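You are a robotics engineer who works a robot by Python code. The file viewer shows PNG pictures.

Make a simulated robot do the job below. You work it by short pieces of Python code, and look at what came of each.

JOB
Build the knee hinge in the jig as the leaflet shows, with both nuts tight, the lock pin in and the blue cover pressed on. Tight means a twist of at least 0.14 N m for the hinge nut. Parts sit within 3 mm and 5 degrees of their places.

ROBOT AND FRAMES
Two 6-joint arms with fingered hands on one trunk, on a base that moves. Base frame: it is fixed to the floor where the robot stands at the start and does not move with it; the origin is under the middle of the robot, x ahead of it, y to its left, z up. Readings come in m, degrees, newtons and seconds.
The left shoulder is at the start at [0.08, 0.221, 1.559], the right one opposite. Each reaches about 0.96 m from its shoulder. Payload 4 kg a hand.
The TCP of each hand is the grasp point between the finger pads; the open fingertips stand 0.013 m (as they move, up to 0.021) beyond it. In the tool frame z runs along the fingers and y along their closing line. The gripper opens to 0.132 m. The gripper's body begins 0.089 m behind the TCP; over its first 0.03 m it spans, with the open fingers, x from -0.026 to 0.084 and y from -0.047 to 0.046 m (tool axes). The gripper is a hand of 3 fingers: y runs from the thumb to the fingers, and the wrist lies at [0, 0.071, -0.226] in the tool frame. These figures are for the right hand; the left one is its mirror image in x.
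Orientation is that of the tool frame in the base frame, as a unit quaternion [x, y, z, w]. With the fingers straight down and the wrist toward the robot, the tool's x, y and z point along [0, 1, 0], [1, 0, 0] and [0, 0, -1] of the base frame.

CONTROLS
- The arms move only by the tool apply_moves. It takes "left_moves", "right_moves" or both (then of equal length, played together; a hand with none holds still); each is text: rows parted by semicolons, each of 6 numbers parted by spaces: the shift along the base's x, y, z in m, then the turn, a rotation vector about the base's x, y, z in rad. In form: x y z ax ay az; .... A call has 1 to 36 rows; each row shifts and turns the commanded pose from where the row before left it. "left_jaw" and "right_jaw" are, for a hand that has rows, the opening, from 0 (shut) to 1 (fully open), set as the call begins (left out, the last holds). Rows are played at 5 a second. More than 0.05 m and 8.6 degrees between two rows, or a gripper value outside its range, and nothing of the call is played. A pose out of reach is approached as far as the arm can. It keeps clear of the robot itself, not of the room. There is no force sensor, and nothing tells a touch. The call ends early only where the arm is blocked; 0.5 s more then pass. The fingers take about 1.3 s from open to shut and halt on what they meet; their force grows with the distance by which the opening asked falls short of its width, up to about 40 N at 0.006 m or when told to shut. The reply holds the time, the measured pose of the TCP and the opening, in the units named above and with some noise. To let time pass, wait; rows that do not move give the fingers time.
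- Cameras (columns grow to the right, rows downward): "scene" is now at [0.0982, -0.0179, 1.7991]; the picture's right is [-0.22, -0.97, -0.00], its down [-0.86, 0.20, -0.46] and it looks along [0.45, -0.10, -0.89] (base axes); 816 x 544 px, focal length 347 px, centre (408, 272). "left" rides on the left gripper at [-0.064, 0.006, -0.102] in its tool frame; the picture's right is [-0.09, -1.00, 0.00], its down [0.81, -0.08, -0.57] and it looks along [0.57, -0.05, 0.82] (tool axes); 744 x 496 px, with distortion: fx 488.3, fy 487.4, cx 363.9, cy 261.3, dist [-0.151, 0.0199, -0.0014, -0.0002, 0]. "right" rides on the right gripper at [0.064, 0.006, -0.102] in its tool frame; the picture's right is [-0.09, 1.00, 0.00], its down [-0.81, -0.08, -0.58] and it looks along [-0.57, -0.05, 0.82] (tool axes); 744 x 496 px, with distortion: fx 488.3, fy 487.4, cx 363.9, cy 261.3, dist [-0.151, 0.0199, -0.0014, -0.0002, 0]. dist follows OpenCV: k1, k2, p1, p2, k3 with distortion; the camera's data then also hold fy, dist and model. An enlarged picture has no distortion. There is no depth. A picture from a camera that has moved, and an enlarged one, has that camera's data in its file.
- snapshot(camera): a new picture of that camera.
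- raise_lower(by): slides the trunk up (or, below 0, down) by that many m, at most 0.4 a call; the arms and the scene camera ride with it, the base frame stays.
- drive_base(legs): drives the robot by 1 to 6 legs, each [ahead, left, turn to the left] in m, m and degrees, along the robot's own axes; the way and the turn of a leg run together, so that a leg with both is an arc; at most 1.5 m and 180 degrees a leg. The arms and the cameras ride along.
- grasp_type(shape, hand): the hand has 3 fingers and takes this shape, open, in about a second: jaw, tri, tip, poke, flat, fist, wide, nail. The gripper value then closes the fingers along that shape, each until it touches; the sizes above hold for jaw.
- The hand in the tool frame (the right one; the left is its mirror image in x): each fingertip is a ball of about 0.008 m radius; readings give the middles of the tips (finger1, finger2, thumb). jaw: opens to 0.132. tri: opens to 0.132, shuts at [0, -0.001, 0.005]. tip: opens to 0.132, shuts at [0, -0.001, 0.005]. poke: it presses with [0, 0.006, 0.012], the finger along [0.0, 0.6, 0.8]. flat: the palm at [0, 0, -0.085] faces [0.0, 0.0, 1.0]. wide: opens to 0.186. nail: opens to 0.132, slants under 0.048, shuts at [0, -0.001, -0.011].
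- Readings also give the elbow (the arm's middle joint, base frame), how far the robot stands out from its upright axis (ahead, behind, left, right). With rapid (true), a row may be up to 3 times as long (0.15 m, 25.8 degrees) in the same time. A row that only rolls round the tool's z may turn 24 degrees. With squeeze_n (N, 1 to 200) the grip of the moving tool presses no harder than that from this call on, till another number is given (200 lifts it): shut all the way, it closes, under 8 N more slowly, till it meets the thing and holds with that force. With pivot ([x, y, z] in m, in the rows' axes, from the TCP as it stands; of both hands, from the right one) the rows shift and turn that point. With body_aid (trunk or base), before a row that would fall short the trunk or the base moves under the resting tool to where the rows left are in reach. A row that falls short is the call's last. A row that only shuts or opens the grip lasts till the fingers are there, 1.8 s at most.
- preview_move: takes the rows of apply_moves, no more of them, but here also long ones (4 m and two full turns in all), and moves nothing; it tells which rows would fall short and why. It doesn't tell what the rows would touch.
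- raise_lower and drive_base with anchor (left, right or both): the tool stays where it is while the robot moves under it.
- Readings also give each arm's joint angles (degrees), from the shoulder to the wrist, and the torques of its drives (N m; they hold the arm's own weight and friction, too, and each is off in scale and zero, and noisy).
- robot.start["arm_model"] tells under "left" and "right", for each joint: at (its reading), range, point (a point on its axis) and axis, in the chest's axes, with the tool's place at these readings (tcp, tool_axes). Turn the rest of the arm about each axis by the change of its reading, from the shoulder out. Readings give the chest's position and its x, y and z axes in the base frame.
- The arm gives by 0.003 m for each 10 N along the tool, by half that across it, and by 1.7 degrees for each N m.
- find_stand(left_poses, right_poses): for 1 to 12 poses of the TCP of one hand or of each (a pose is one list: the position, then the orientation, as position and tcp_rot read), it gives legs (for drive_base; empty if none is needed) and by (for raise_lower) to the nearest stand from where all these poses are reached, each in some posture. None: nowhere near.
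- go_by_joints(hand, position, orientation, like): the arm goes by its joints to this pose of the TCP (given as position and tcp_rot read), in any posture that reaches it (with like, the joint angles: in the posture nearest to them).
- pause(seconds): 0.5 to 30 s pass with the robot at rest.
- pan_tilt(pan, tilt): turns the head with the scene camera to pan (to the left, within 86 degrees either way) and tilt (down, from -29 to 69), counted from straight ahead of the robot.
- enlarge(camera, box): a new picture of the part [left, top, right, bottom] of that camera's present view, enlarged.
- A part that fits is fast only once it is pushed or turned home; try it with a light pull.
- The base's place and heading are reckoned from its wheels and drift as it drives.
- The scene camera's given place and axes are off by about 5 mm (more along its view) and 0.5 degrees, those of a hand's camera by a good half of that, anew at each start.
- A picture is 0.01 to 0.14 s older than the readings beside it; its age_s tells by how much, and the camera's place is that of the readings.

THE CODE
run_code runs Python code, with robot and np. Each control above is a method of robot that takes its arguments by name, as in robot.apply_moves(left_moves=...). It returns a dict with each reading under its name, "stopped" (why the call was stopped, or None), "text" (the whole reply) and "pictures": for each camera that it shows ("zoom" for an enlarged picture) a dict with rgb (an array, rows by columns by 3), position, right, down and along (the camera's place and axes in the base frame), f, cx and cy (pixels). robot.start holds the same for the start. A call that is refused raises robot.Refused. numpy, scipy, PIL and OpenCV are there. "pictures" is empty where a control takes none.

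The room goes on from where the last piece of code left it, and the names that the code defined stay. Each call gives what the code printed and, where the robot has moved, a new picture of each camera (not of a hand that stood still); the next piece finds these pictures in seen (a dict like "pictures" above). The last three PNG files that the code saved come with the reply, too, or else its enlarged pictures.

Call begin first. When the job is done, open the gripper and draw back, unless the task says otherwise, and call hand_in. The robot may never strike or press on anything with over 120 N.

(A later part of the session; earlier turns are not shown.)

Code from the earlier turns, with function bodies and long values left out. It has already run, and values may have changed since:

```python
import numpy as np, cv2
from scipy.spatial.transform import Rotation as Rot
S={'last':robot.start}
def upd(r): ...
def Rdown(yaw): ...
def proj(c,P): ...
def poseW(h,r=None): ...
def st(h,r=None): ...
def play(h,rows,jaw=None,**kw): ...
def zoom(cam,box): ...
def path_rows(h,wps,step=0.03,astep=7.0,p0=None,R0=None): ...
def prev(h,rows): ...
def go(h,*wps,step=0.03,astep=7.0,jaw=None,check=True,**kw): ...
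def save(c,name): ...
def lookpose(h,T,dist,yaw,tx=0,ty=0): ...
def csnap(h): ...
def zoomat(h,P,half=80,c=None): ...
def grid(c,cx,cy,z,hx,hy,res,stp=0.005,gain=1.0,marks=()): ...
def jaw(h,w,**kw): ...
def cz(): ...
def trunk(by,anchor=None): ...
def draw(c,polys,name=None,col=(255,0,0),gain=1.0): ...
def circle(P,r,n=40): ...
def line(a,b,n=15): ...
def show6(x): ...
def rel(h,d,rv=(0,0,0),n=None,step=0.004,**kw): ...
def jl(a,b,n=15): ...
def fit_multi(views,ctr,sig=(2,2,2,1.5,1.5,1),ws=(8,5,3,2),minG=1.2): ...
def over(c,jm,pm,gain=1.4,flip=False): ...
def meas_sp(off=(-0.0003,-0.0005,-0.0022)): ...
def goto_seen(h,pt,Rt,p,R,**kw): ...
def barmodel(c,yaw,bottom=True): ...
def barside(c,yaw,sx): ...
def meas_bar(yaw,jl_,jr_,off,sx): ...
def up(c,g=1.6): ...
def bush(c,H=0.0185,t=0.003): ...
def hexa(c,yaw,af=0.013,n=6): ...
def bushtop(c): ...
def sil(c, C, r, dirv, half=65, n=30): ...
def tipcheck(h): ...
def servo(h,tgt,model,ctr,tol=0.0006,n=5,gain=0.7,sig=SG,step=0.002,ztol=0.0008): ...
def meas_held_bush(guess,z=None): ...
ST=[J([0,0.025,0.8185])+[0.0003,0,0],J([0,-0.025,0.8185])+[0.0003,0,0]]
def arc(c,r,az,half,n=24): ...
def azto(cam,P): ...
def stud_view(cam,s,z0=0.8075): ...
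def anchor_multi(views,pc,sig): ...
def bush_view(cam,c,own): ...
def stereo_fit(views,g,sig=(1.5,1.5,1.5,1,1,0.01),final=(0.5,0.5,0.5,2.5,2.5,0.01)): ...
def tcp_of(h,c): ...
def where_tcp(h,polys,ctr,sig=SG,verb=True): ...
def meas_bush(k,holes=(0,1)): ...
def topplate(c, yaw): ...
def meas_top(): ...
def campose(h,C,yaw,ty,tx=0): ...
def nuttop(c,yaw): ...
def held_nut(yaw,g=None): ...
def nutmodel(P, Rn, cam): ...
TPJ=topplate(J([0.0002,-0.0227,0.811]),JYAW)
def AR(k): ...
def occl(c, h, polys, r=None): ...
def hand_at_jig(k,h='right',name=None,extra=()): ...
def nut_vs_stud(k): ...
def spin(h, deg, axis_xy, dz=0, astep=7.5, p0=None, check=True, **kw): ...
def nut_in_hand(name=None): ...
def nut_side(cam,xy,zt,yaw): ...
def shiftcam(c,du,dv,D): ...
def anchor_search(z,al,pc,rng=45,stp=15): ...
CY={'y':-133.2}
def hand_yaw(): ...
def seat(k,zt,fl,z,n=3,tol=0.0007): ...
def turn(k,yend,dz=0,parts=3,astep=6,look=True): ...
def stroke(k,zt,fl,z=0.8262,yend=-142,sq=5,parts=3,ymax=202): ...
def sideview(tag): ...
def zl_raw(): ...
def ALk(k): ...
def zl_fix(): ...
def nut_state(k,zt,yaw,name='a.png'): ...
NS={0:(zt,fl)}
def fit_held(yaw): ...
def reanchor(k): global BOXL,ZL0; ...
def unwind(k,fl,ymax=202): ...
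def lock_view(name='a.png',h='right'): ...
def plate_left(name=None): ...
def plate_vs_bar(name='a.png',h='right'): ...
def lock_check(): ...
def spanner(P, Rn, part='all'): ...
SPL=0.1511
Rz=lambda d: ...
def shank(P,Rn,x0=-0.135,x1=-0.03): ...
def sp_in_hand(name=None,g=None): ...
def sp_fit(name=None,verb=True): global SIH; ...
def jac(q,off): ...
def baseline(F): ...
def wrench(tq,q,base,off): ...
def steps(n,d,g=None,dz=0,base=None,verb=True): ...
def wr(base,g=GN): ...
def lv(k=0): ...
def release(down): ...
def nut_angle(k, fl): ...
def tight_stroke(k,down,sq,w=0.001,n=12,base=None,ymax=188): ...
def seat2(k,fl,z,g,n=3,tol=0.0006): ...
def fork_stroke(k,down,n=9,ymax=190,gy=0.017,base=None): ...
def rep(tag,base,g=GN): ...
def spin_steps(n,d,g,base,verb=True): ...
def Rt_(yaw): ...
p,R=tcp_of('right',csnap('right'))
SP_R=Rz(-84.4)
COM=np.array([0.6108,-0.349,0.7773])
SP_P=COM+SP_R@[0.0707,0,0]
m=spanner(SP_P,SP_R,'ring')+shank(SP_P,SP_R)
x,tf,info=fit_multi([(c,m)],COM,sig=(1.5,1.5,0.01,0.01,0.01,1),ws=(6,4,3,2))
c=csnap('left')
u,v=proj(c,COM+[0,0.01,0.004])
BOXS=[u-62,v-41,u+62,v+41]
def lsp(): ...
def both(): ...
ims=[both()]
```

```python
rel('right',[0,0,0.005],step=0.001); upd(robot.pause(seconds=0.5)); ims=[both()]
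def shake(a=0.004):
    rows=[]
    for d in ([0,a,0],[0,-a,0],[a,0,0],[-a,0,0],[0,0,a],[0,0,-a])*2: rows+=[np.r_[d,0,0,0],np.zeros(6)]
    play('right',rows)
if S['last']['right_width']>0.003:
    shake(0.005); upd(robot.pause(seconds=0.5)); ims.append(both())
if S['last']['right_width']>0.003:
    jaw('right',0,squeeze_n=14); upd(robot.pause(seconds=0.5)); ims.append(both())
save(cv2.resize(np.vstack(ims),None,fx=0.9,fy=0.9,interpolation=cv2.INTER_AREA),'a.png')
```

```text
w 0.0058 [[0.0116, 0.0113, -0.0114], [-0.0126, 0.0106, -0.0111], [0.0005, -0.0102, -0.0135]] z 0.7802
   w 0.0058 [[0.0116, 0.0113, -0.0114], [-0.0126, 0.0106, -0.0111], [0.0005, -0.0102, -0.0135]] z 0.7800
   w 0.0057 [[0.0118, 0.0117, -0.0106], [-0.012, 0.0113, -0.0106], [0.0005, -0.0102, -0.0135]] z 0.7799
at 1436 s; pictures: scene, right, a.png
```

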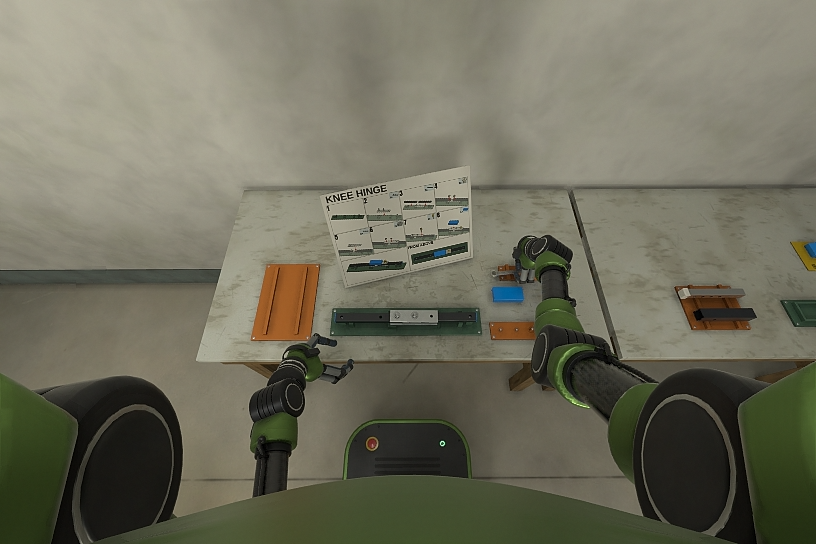

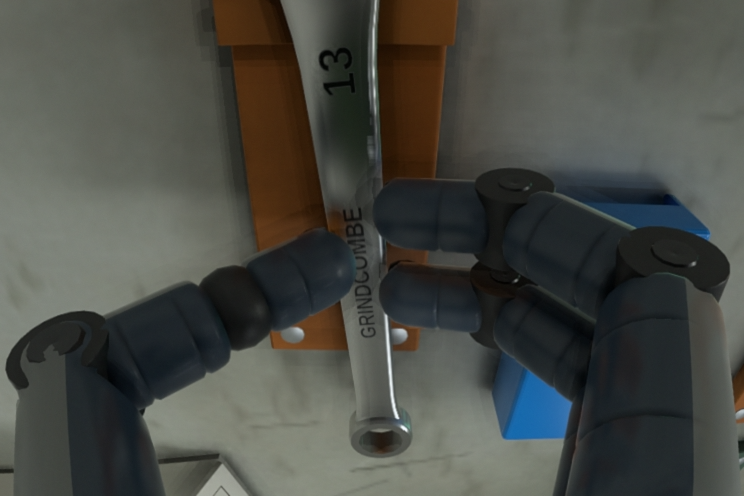

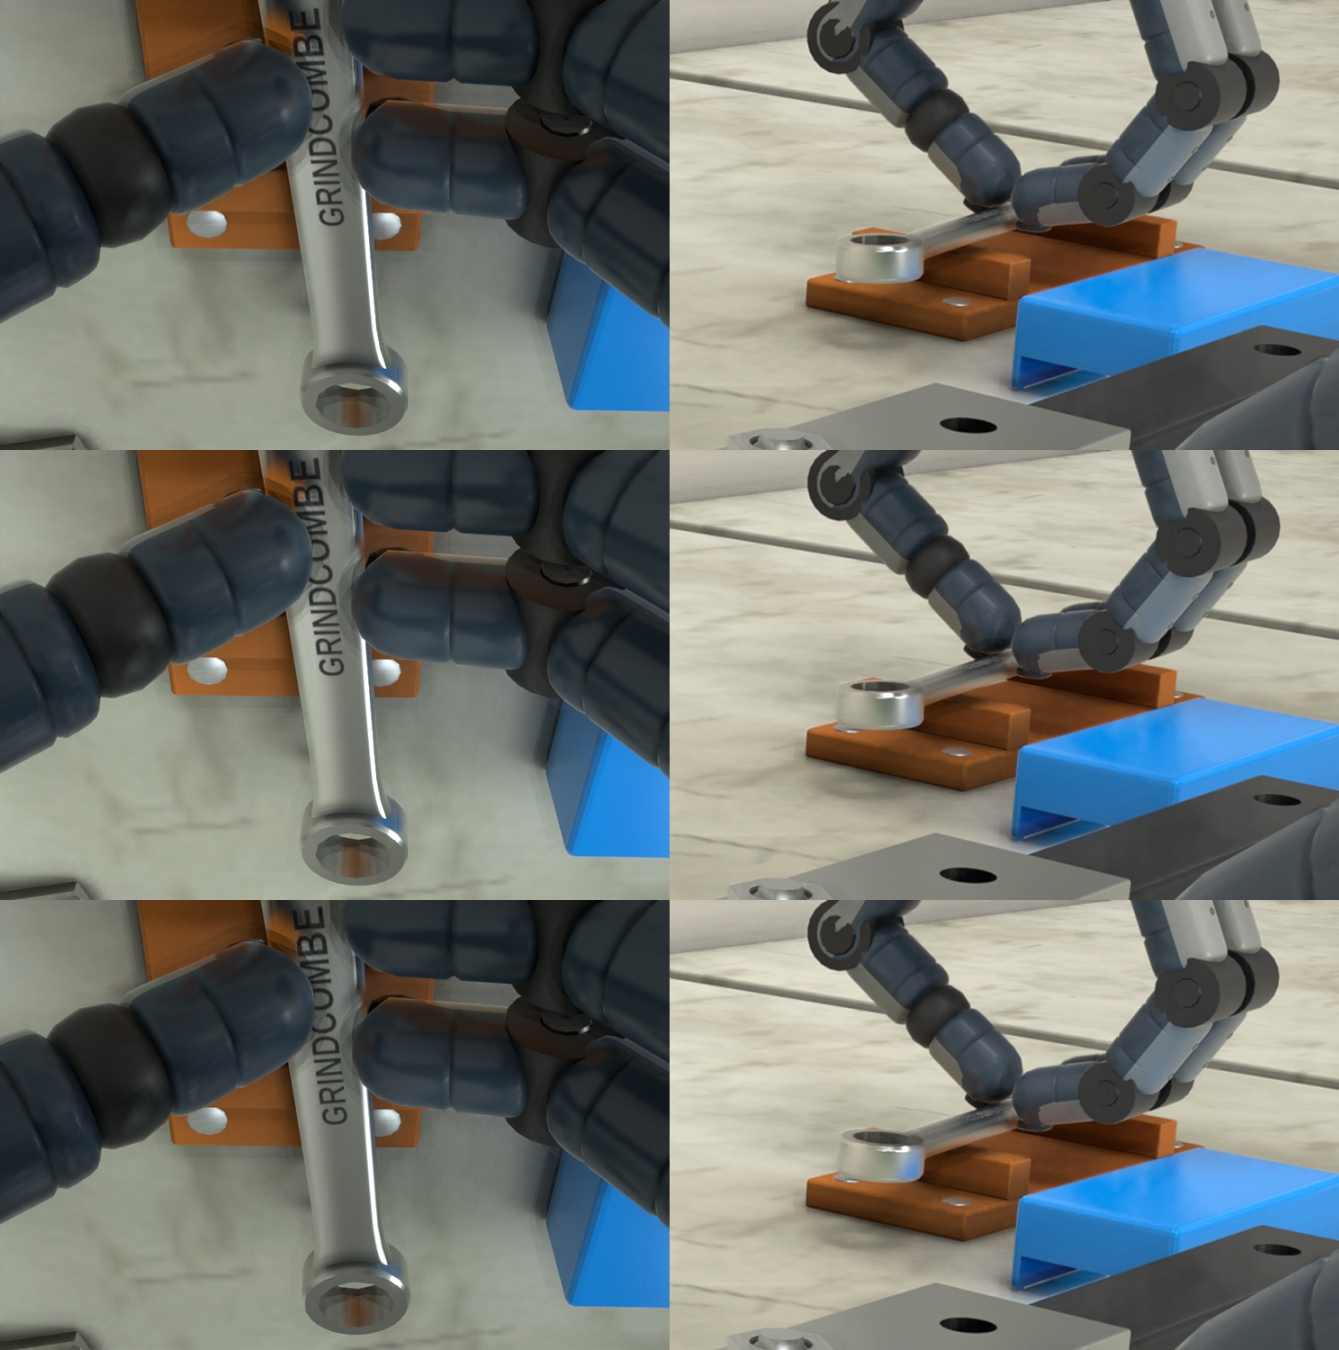

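```python
SIH=(np.array([0.0715,0.0,-0.0045]),np.diag([1.,-1,-1]))
def ring_fit(name=None,wide=False):
    c=csnap('right'); p,R=tcp_of('right',c); ctr=p+R@RIH; z=zoomat('right',ctr,62,c); z['position']=c['position']
    Rn=R@RNH; mk=lambda C:[pl for pl in spanner(C+Rn@[SPL,0,-0.0042],Rn,'ring')]+[circle([0,0,0],0.0104,50)@Rn.T+C]
    best=None
    for dy in ((-0.002,0,0.002) if wide else (0,)):
        for dz in ((-0.003,0,0.003) if wide else (0,)):
            C=ctr+R@[0,dy,dz]; m=mk(C); x,tf,info=fit_multi([(z,m)],C,sig=(1.5,1.5,1.5,3,2,1),ws=(12,8,5,3,2))
            if best is None or info['inl']*info['n']>best[0]: best=(info['inl']*info['n'],R.T@(C+x[:3]-p),R.T@Rot.from_rotvec(x[3:]).as_matrix()@Rn,tf(m),info['inl'])
    ms=[np.c_[np.linspace(0.018,0.042,30),s*np.linspace(0.0071,0.0078,30),np.full(30,-0.0035)]@R.T+p for s in (1,-1)]; g=p+R@[0.03,0,-0.0035]
    x2,tf2,i2=fit_multi([(c,ms)],g,sig=(1.5,1.5,0.01,0.01,0.01,0.5),ws=(8,6,4,3,2)); sh=R.T@(g+x2[:3]-p)
    print('  ring',(best[1]*1000).round(2),'n',np.degrees(best[2][:2,2]).round(1),best[4],'shank y %.2f'%(sh[1]*1000),'w',S['last']['right_width'],S['last']['right_fingertips'])
    if name: save(np.hstack([draw(z,best[3],gain=1.3)[:496],draw(c,tf2(ms),gain=1.3)]),name)
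    return best[1],best[2],sh
RIH=np.array([-0.0785,-0.001,-0.0055]); RNH=np.diag([1.,-1,-1])
a_,b_,sh=ring_fit(wide=True); RIH=a_
rel('right',[0,0,0.003],n=3); shake(0.012); shake(0.012); upd(robot.pause(seconds=0.5)); ring_fit('a.png'); save(lsp(),'b.png')
```

```text
ring [-80.25   0.22  -4.98] n [-0.1  0. ] 0.94 shank y 0.24 w 0.0057 [[0.0118, 0.0117, -0.0106], [-0.012, 0.0113, -0.0106], [0.0005, -0.0102, -0.0135]]
  ring [-80.48   0.08  -4.28] n [-0.1 -2.2] 0.95 shank y -0.07 w 0.005 [[0.0119, 0.0121, -0.0104], [-0.0118, 0.0114, -0.0111], [-0.0002, -0.0099, -0.0123]]
at 1448 s; pictures: scene, a.png, b.png
```

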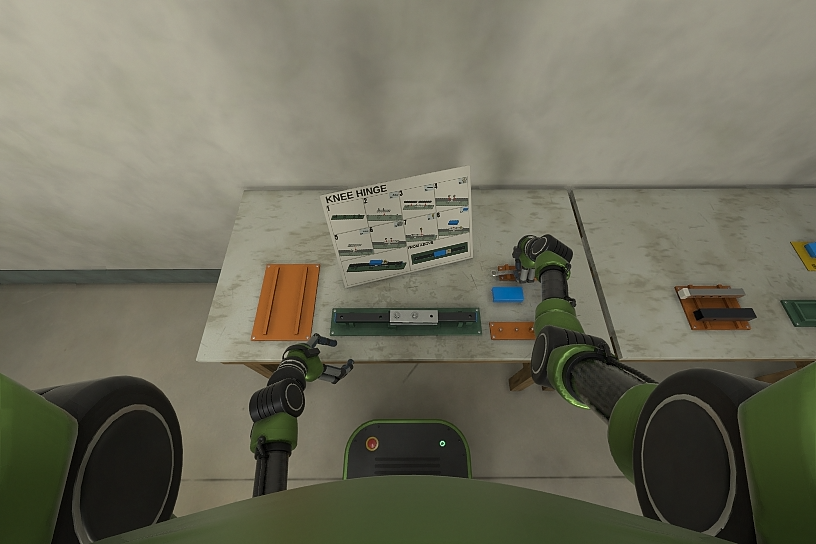

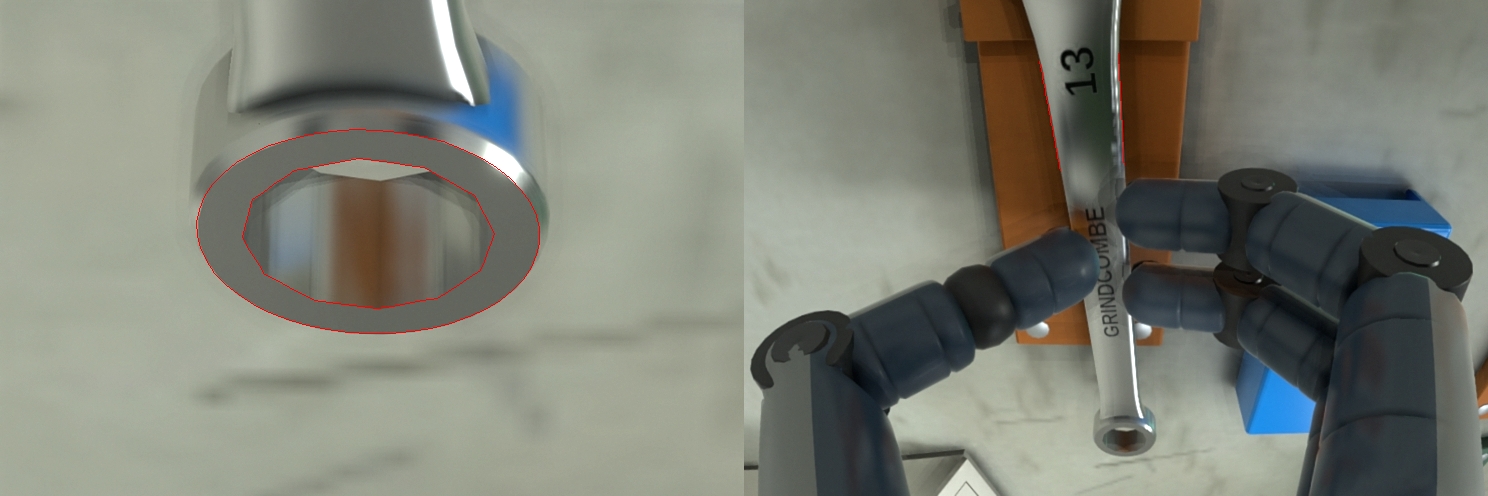

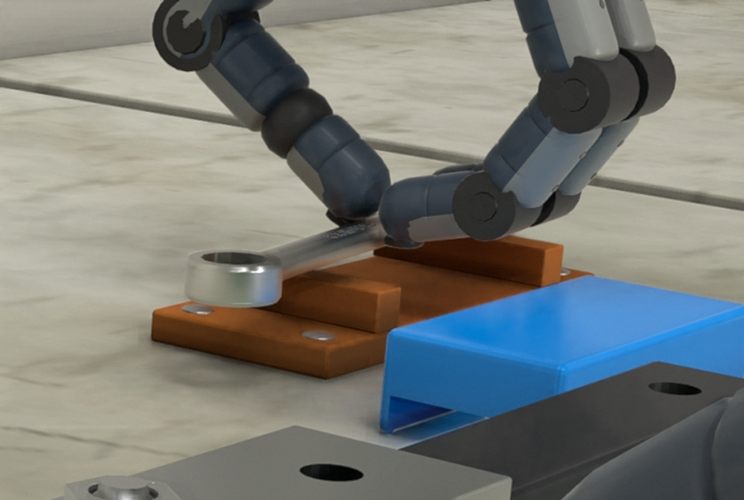

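```python
upd(robot.pause(seconds=5)); ring_fit()
for i in range(2):
    if S['last']['right_width']<0.002: break
    shake(0.012); upd(robot.pause(seconds=0.5)); ring_fit('a.png')
save(lsp(),'b.png')
```

```text
ring [-80.5    0.02  -4.23] n [-0.1 -2.3] 0.97 shank y -0.11 w 0.0049 [[0.0119, 0.0121, -0.0104], [-0.0118, 0.0114, -0.0111], [-0.0002, -0.0099, -0.0123]]
  ring [-80.46  -0.01  -4.  ] n [-0.3 -2.7] 0.98 shank y -0.22 w 0.0048 [[0.0119, 0.0121, -0.0104], [-0.0118, 0.0114, -0.0111], [-0.0002, -0.0099, -0.0123]]
  ring [-80.47  -0.01  -3.79] n [-0.5 -3. ] 0.98 shank y -0.28 w 0.0048 [[0.0119, 0.0121, -0.0104], [-0.0118, 0.0114, -0.0111], [-0.0002, -0.0099, -0.0123]]
at 1464 s; pictures: scene, a.png, b.png
```

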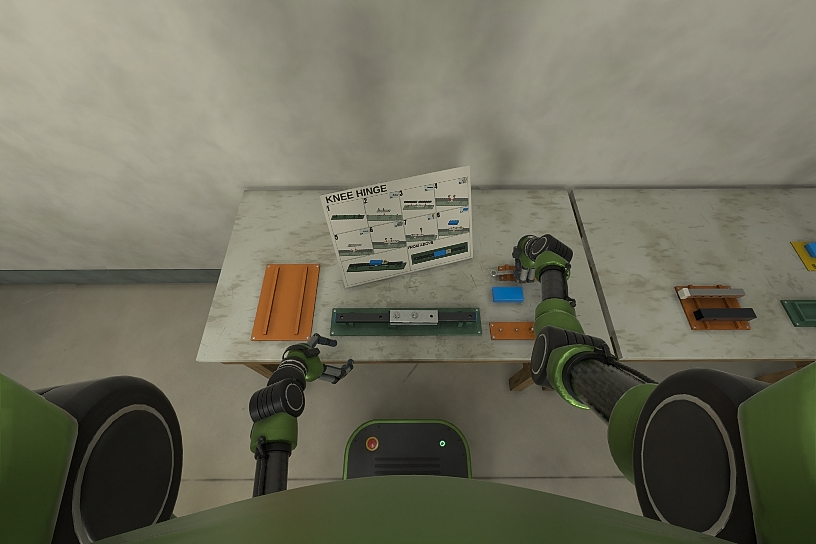

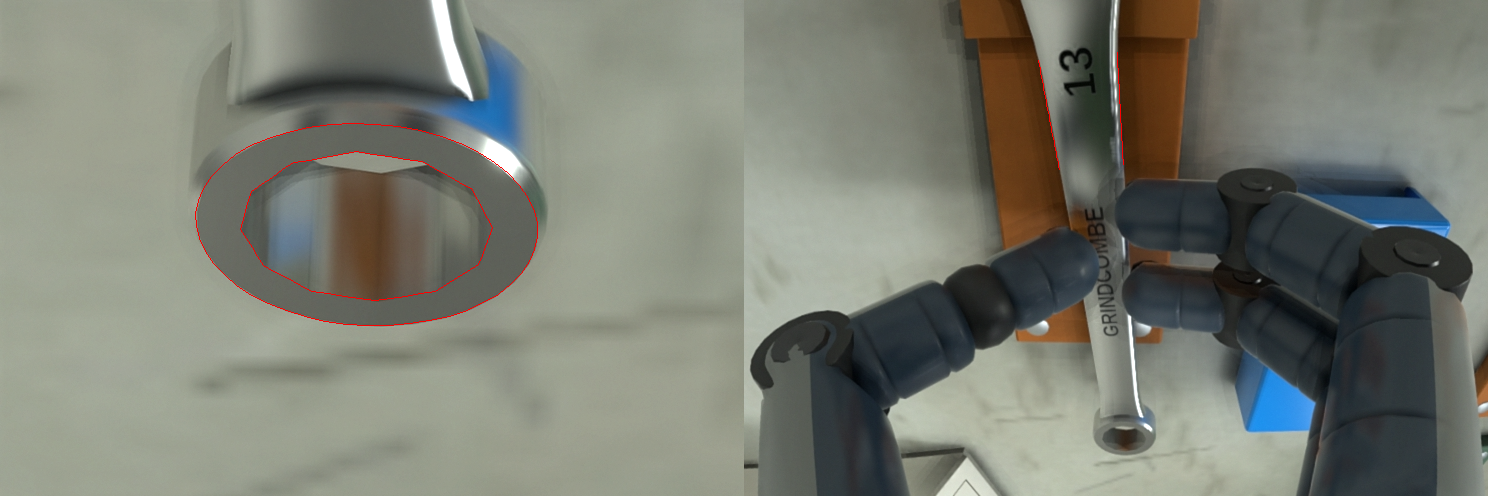

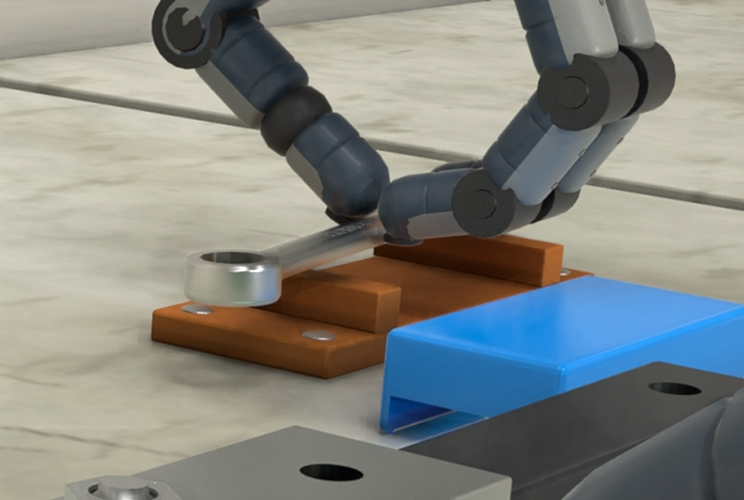

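```python
from scipy.spatial.transform import Slerp
def smooth(h,p1,R1,n=None,vmax=0.008,wmax=3.0,p0=None,R0=None):
    if p0 is None: p0,R0=poseW(h)
    if np.isscalar(R1): R1=Rdown(R1)
    d=np.array(p1,float)-p0; rv=Rot.from_matrix(R1@R0.T).as_rotvec()
    n=n or int(np.clip(np.ceil(max(np.linalg.norm(d)/vmax,np.degrees(np.linalg.norm(rv))/wmax)*1.57),4,36))
    s=np.diff((1-np.cos(np.linspace(0,np.pi,n+1)))/2); rows=[np.r_[d*k,rv*k] for k in s]
    ok,t=prev(h,rows)
    if not ok: print('NOT MOVED',t); S['ok']=False; return
    return play(h,rows)
def srel(h,d,rv=(0,0,0),**kw):
    p,R=poseW(h); return smooth(h,p+np.array(d),Rot.from_rotvec(np.radians(rv)).as_matrix()@R,**kw)
PICK=poseW('right'); print(PICK[0])
srel('right',[0,0,0.004]); trunk(1.5355-cz(),'both'); print(cz()); RIH,b_,sh=ring_fit()
def sp_frame(ring,Rn,sh,zg=-0.002):
    mid=ring+[0,0,0.0042]; x=np.array([1,(sh[1]-mid[1])/(sh[0]-mid[0]),(zg-mid[2])/(-mid[0])]); x/=np.linalg.norm(x)
    z=Rn[:,2]-x*(Rn[:,2]@x); z/=np.linalg.norm(z); return mid+x*SPL,np.c_[x,np.cross(z,x),z]
SIH=sp_frame(RIH,b_,sh); print(SIH)
def tool_for(P,fwd):
    R=Rz(fwd)@SIH[1].T; return np.array(P)-R@SIH[0],R
if S['last']['right_width']>0.002:
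    srel('right',[0,0,0.048]); ring_fit()
    p,R=poseW('right'); smooth('right',[0.50,-0.17,0.835],Rz(-35)@SIH[1].T); ring_fit(); st('right')
```

```text
[ 0.6102 -0.3476  0.784 ]
1.5339
  ring [-80.51  -0.02  -3.68] n [-0.5 -3.1] 0.96 shank y -0.31 w 0.0048 [[0.0119, 0.0121, -0.0104], [-0.0118, 0.0114, -0.0111], [-0.0002, -0.0099, -0.0123]]
(array([ 0.0705, -0.0004, -0.0042]), array([[ 0.9995, -0.0008, -0.0313],
       [-0.0025, -0.9985, -0.0545],
       [-0.0312,  0.0545, -0.998 ]]))
  ring [-80.58  -0.32  -3.65] n [-0.5 -4.2] 0.97 shank y -0.44 w 0.0048 [[0.0119, 0.0121, -0.0104], [-0.0118, 0.0114, -0.0111], [0.0007, -0.0096, -0.0119]]
  ring [-80.56  -0.47  -3.72] n [-0.4 -4.6] 0.99 shank y -0.38 w 0.0048 [[0.0119, 0.0121, -0.0104], [-0.0118, 0.0114, -0.0111], [0.0007, -0.0096, -0.0119]]
right p [ 0.4973 -0.1688  0.8354] yaw -125.0 z [ 0.006  0.066 -0.998] w 0.0048 q [2.9, 1.6, 0.0, 77.3, 42.5, -61.7, 107.4] t 1476.0
at 1476 s; pictures: scene, right, 2428_zoom.png, 2432_zoom.png, 2436_zoom.png
```

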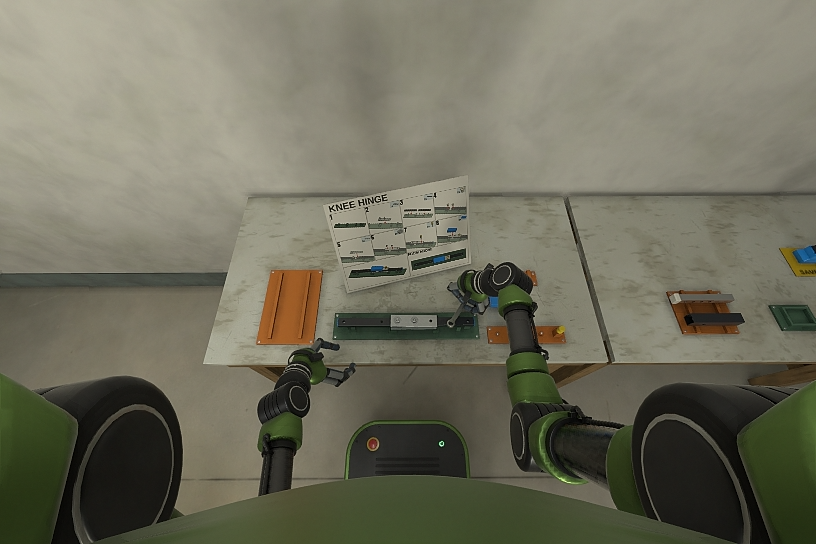

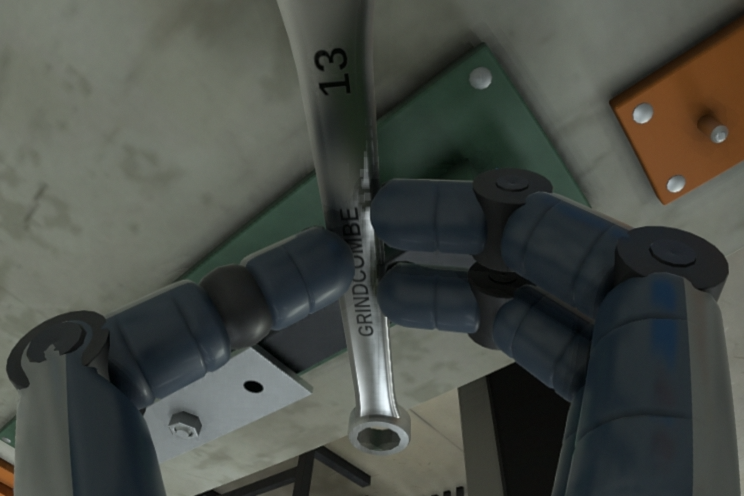

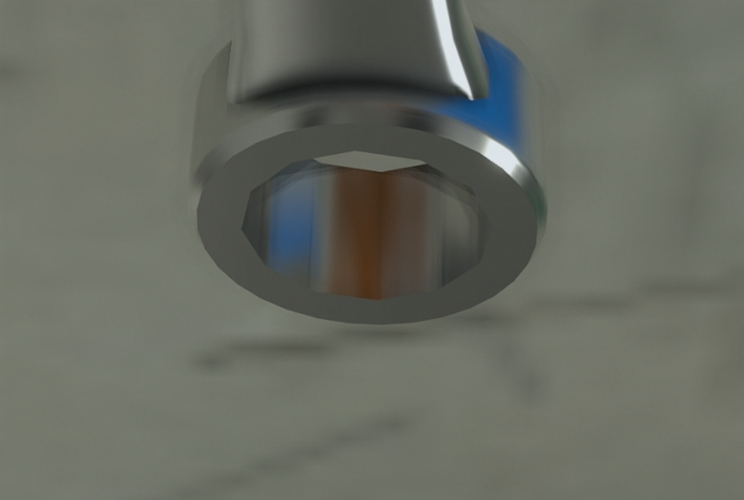

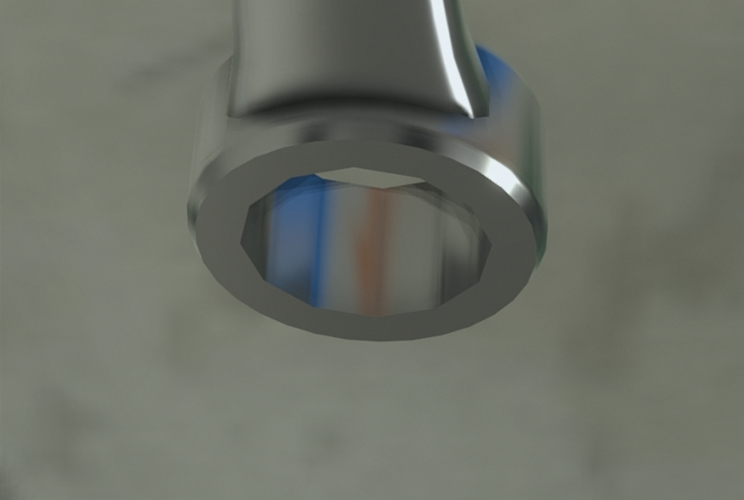

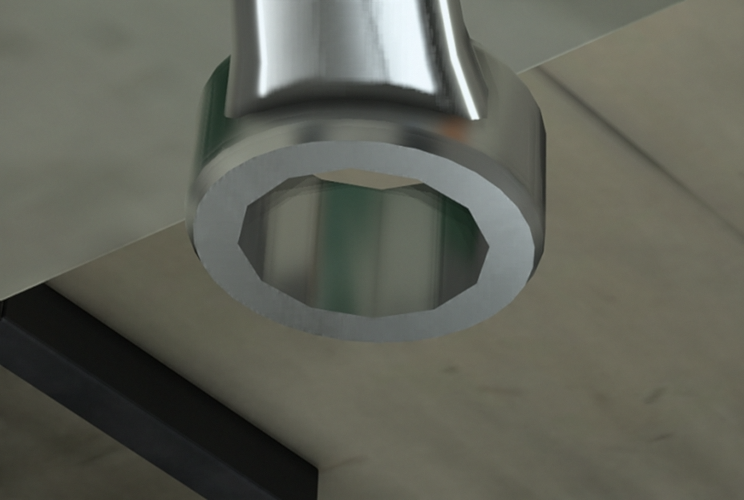

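```python
p,R=poseW('right'); smooth('right',[0.47,-0.11,0.835],Rz(-50)@SIH[1].T); ring_fit(); p,R=poseW('right')
z=zoomat('left',p+[0,0,0.004],62); save(cv2.resize(up(z,1.6)[100:400,150:600],None,fx=3,fy=3,interpolation=cv2.INTER_CUBIC),'a.png')
```

```text
ring [-80.58  -0.48  -3.96] n [-0.2 -4. ] 0.99 shank y -0.26 w 0.0048 [[0.0119, 0.0121, -0.0104], [-0.0118, 0.0114, -0.0111], [0.0007, -0.0096, -0.0119]]
at 1479 s; pictures: scene, right, a.png
```

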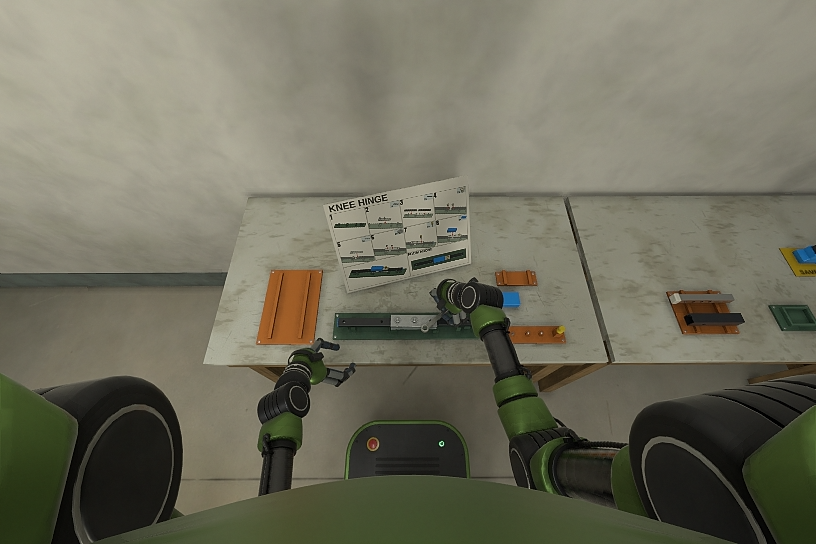

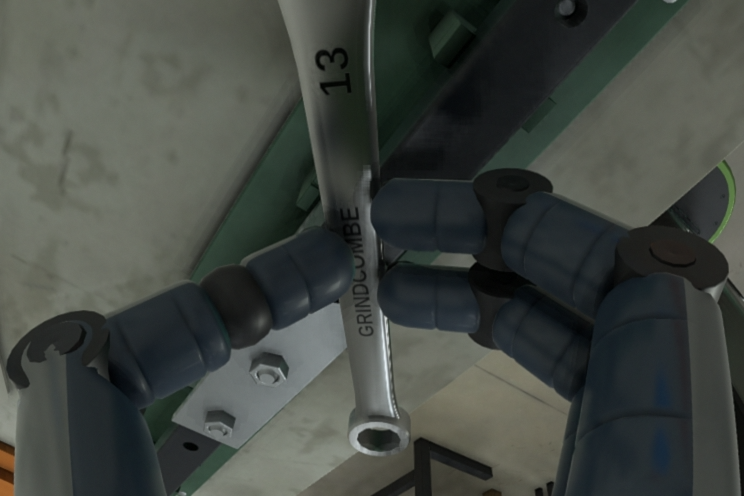

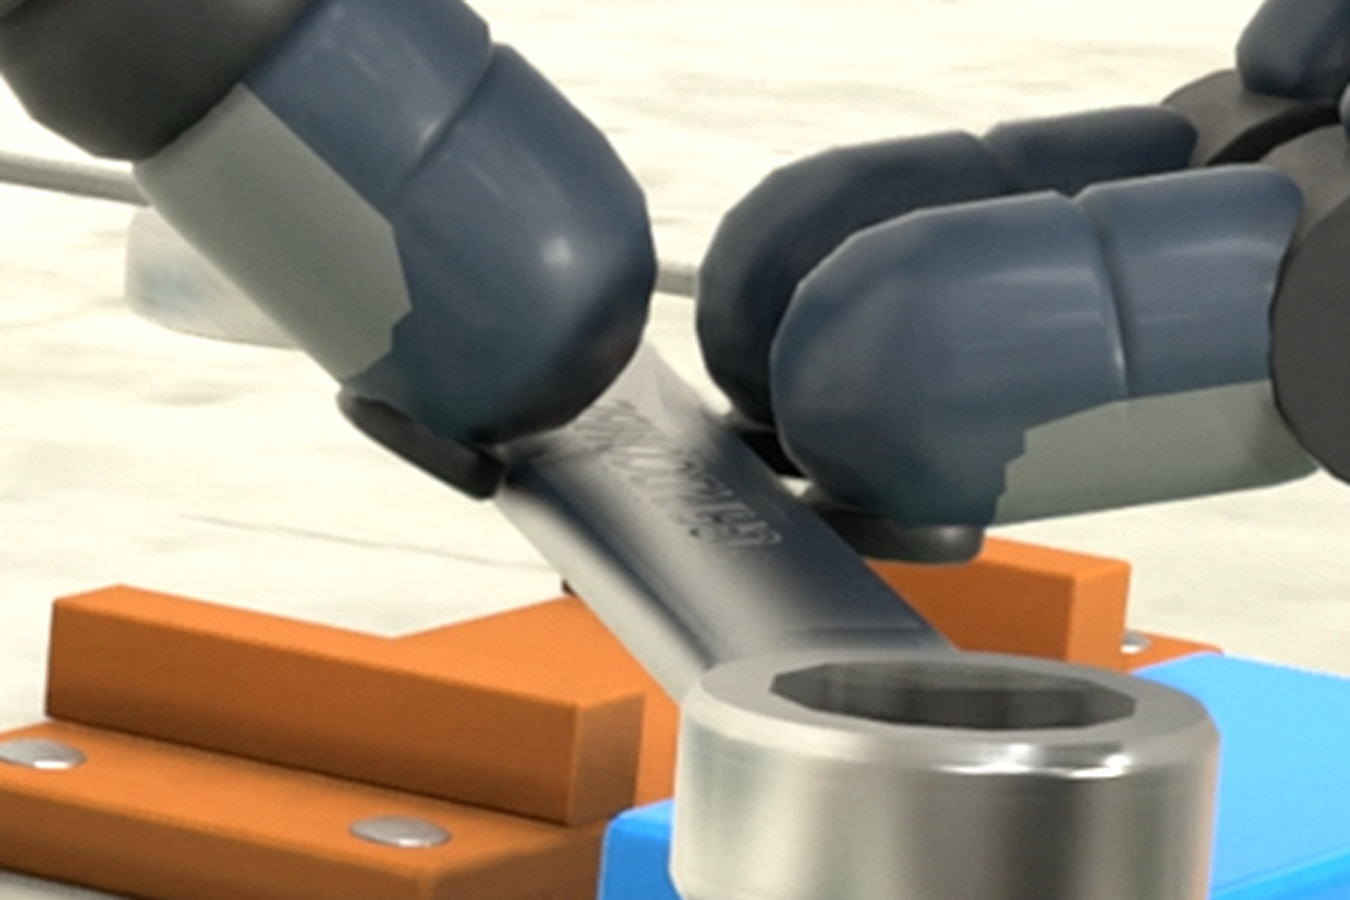

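```python
RIH,b_,sh=ring_fit(); SIH=sp_frame(RIH,b_,sh,zg=-0.0015)
def u2(d): return np.array([np.cos(np.radians(d)),np.sin(np.radians(d)),0])
FWD=33.0; P0=ST[0]-0.024*u2(FWD+15)
pa,Ra=tool_for([0.46,-0.03,0.836],0); smooth('right',pa,Ra)
if S['ok']: smooth('right',*tool_for([P0[0],P0[1],0.834],FWD))
if S['ok']: smooth('right',*tool_for([P0[0],P0[1],0.8195],FWD),vmax=0.003)
st('right'); ring_fit(); CY['y']=FWD-90
for yaw,ty,d in [(-150,10,0.33),(-155,10,0.33),(-160,10,0.33),(-150,15,0.32),(-155,15,0.32)]:
    p_,R_=lookpose('left',[0.45,0.005,0.815],d,yaw,0,ty); ok,t=prev('left',path_rows('left',[(p_,R_)])); print(yaw,ty,p_,ok,t[:100] if not ok else '')
    if ok: OBS3=(p_,R_); break
z,inf=zl_fix(); save(up(z,1.6),'b.png')
if ok:
    go('left',OBS3); upd(robot.pause(seconds=0.5)); z=zoomat('left',[0.452,0.01,0.813],62); save(up(z,1.4),'a.png')
```

```text
ring [-80.58  -0.48  -3.96] n [-0.2 -4. ] 0.99 shank y -0.26 w 0.0048 [[0.0119, 0.0121, -0.0104], [-0.0118, 0.0114, -0.0111], [0.0007, -0.0096, -0.0119]]
right p [ 0.3819 -0.0306  0.8175] yaw -56.8 z [-0.055  0.05  -0.997] w 0.0052 q [-19.2, 1.9, 0.0, 73.7, 42.1, -89.9, 70.5] t 1491.0
  ring [-80.39   1.14  -4.25] n [-0.2  5.2] 0.96 shank y 0.73 w 0.0052 [[0.0122, 0.012, -0.0104], [-0.0117, 0.012, -0.0097], [0.0001, -0.0087, -0.0136]]
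-150 10 [0.3643 0.1311 0.959 ] True
at 1493 s; pictures: scene, right, left, b.png, a.png
```

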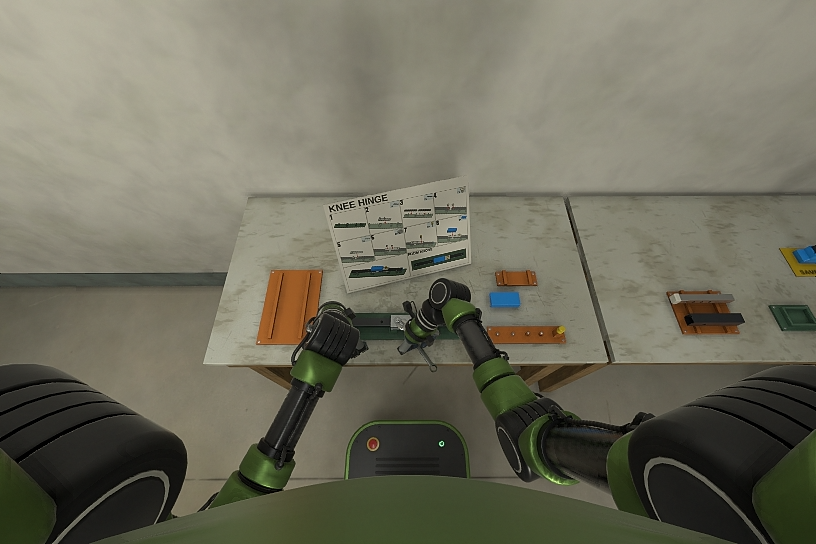

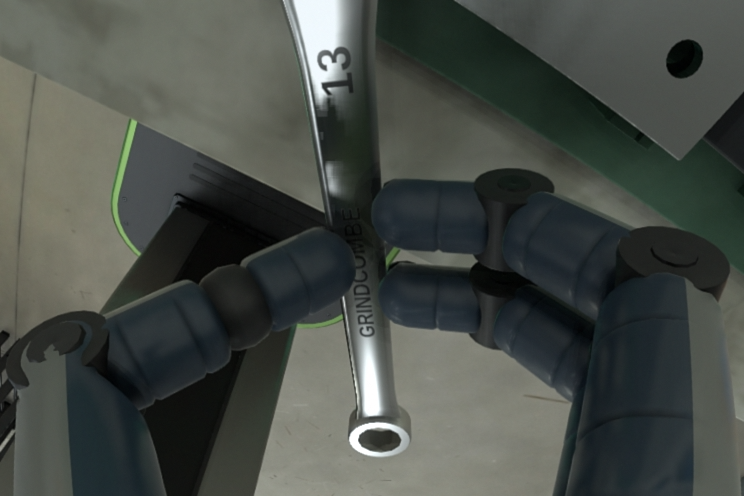

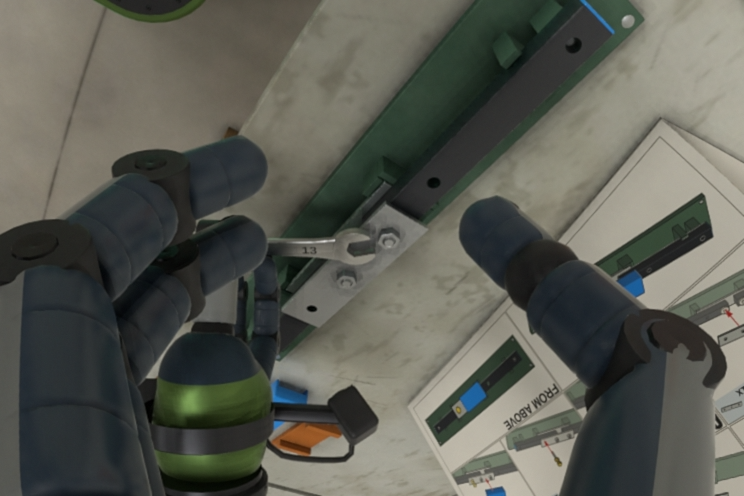

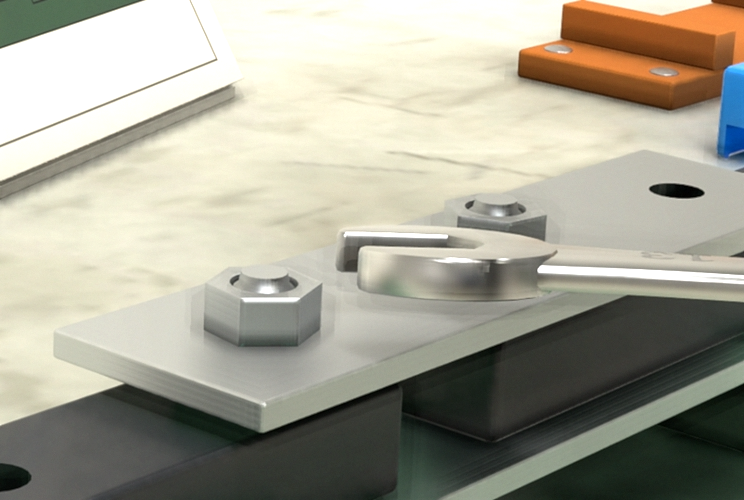

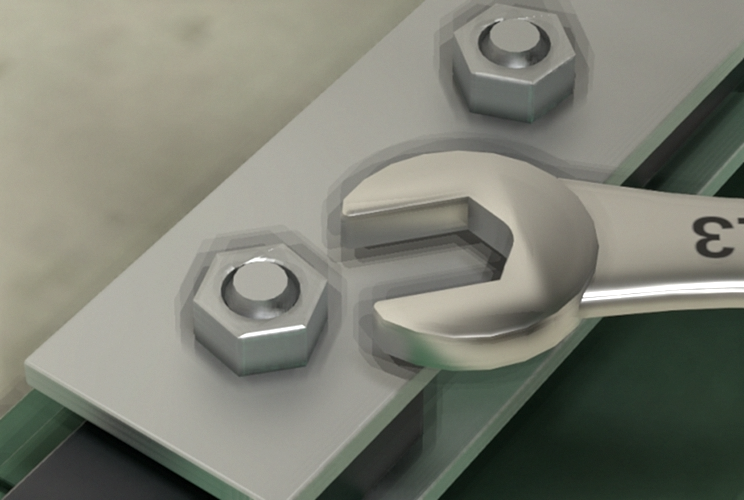

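```python
upd(robot.pause(seconds=2)); RIH,RNH_,sh=ring_fit()
SIH=sp_frame(RIH,RNH_,sh,zg=-0.0015); RNH=SIH[1]
def sp_world():
    p,R=tcp_of('right',csnap('right')); return p+R@SIH[0],R@SIH[1]
def level(fwd,dP=(0,0,0),**kw):
    p,R=poseW('right'); P=p+R@SIH[0]; return smooth('right',*tool_for(P+np.array(dP),fwd),**kw)
level(FWD,wmax=1.5); RIH,RNH_,sh=ring_fit(); SIH=sp_frame(RIH,RNH_,sh,zg=-0.0015); RNH=SIH[1]
P,Rn=sp_world(); print(P,np.degrees(Rn[:2,2]).round(1),np.degrees(np.arctan2(Rn[1,0],Rn[0,0])))
def headmodel(P,Rn):
    u=u2(15); v=np.array([-u[1],u[0],0]); zt=np.array([0,0,0.0027]); g=0.00672
    pl=[line(zt+v*s*g-u*0.0037,zt+v*s*g+u*0.0095,22) for s in (1,-1)]+[line(zt+v*s*g-u*0.0039,zt+v*s*0.0015-u*0.007,10) for s in (1,-1)]
    return [p@Rn.T+P for p in pl]
def look_head(k,name='a.png',zfix=None):
    upd(robot.pause(seconds=0.5)); z=zoomat('left',ST[k]*0.5+sp_world()[0]*0.5,62); Pn=np.array([ST[k][0],ST[k][1],0.8173])
    am=nuttop(Pn,NS[k][1])[:1]+[circle(ST[k],0.003,30)]
    z,inf=anchor_search(z,am+[circle(ST[1-k],0.003,30),TPJ[0]],Pn,rng=30)
    x,tf,i1=fit_multi([(z,am)],Pn,sig=(0.7,0.7,0.01,0.01,0.01,3),ws=(6,4,3,2),minG=0.8); N=Pn+x[:3]; fl=NS[k][1]+np.degrees(x[5])
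    P,Rn=sp_world(); best=None
    if zfix: P[2]=zfix
    for dx in (-0.0015,0,0.0015):
        for dy in (-0.0015,0,0.0015):
            Q=P+[dx,dy,0]; m=headmodel(Q,Rn); x2,tf2,i2=fit_multi([(z,m)],Q,sig=(1,1,0.01,0.01,0.01,0.5),ws=(8,5,3,2),minG=0.8); s=i2['inl']*i2['n']
            if best is None or s>best[0]: best=(s,Q+x2[:3],tf2(m))
    fw=np.degrees(np.arctan2(Rn[1,0],Rn[0,0])); u=u2(fw+15); v=np.array([-u[1],u[0],0]); d=best[1]-N
    print(inf,'flats %.1f'%(fl%60),'jaw - flats %.1f'%((fw+15-fl-30+30)%60-30),'head - nut: along %.2f across %.2f'%(d@u*1000,d@v*1000),'z %.4f'%P[2],'roll',np.degrees(Rn[:2,2]).round(1),'score',round(best[0]))
    save(np.hstack([up(z,1.4),over(z,tf(am),best[2],1.4,flip=True)]),name); return d@u,d@v,u,v,fl
out=look_head(0)
```

```text
ring [-80.58  -0.21  -4.22] n [-0.1 -2.3] 1.0 shank y 0.01 w 0.0052 [[0.0122, 0.0112, -0.0114], [-0.0113, 0.0105, -0.0105], [0.0001, -0.0095, -0.0127]]
  ring [-80.52  -0.23  -4.29] n [-0.1 -2.5] 1.0 shank y -0.01 w 0.0052 [[0.0122, 0.0112, -0.0114], [-0.0113, 0.0105, -0.0105], [0.0001, -0.0095, -0.0127]]
[0.4409 0.0096 0.8199] [0.  0.3] 33.248455106081984
(np.int64(-10), np.int64(3), 0.92) flats 17.9 jaw - flats 0.3 head - nut: along -20.30 across 2.43 z 0.8200 roll [-0.   0.3] score 60
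at 1497 s; pictures: scene, a.png
```

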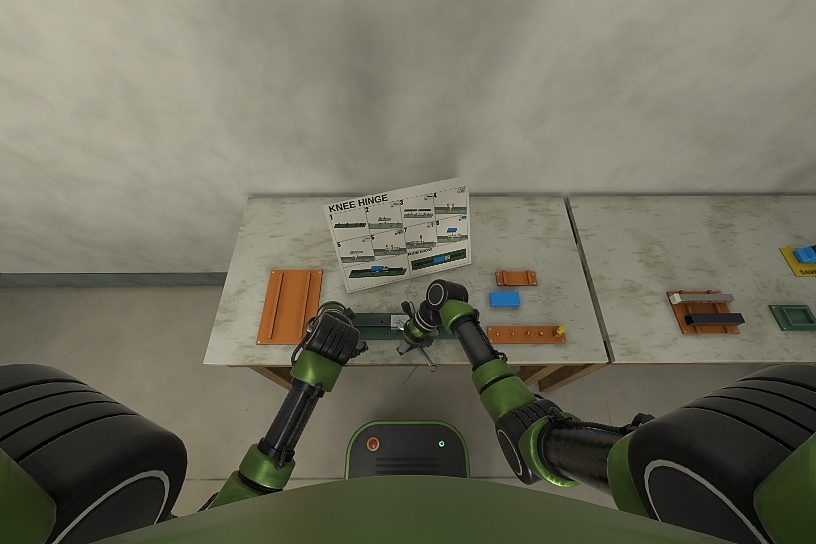

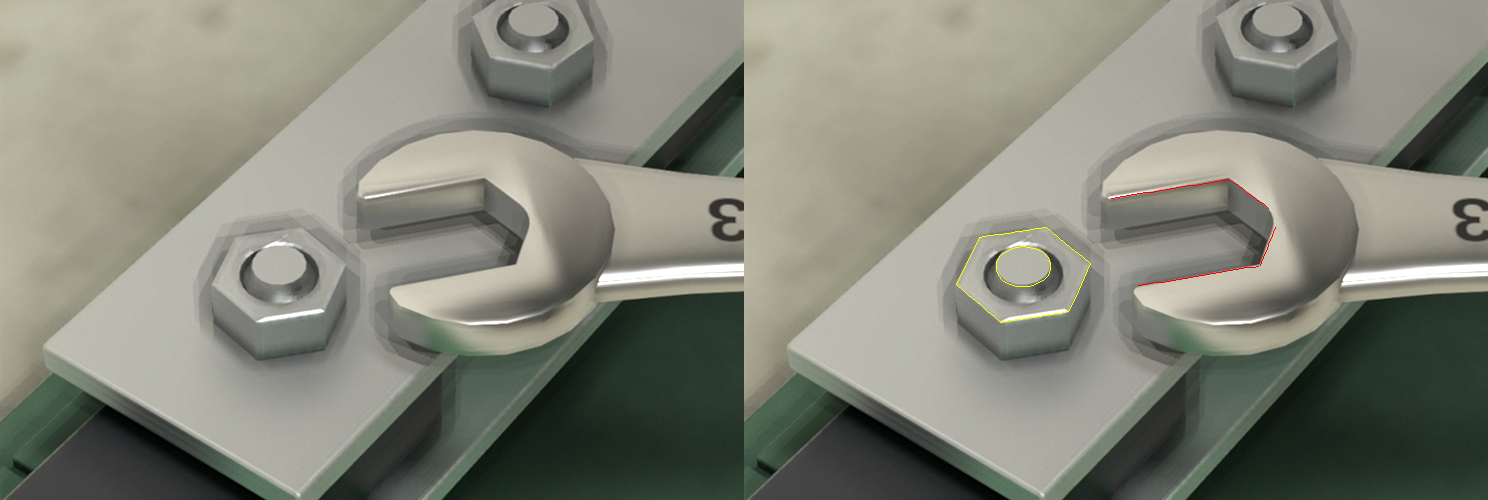

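```python
rel('right',[0,0,-0.0035],n=6); a_,_,_=ring_fit(); z0=a_[2]
for i in range(8):
    rel('right',[0,0,-0.0007],n=3); upd(robot.pause(seconds=0.5)); a_,_,_=ring_fit(); print('   head z by model %.4f'%sp_world()[0][2])
    if a_[2]-z0>0.0004 or S['last']['right_width']<0.002: break
out=look_head(0,zfix=0.8137)
```

```text
ring [-80.52  -0.22  -4.28] n [-0.1 -2.5] 1.0 shank y -0.07 w 0.0052 [[0.0122, 0.0112, -0.0114], [-0.0113, 0.0105, -0.0105], [0.0001, -0.0095, -0.0127]]
  ring [-80.5   -0.22  -4.29] n [-0.1 -2.5] 1.0 shank y 1.21 w 0.0052 [[0.0122, 0.0112, -0.0114], [-0.0113, 0.0105, -0.0105], [0.0001, -0.0095, -0.0127]]
   head z by model 0.8143
  ring [-80.49  -0.22  -4.3 ] n [-0.1 -2.5] 1.0 shank y 1.22 w 0.0052 [[0.0122, 0.0112, -0.0114], [-0.0113, 0.0105, -0.0105], [0.0001, -0.0095, -0.0127]]
   head z by model 0.8143
  ring [-80.51  -0.23  -4.29] n [-0.1 -2.5] 1.0 shank y -0.01 w 0.0052 [[0.0122, 0.0112, -0.0114], [-0.0113, 0.0105, -0.0105], [0.0001, -0.0095, -0.0127]]
   head z by model 0.8135
  ring [-80.5   -0.17  -3.93] n [-0.4 -2.6] 1.0 shank y 1.18 w 0.0052 [[0.0122, 0.0112, -0.0114], [-0.0113, 0.0105, -0.0105], [0.0001, -0.0095, -0.0127]]
   head z by model 0.8118
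  ring [-80.51  -0.18  -3.52] n [-0.7 -2.6] 1.0 shank y -0.01 w 0.0052 [[0.0122, 0.0112, -0.0114], [-0.0113, 0.0105, -0.0105], [0.0001, -0.0095, -0.0127]]
   head z by model 0.8113
(np.int64(-10), np.int64(2), 0.94) flats 18.0 jaw - flats 0.1 head - nut: along -20.53 across 2.22 z 0.8137 roll [-0.2  0.3] score 60
at 1505 s; pictures: scene, right, a.png
```

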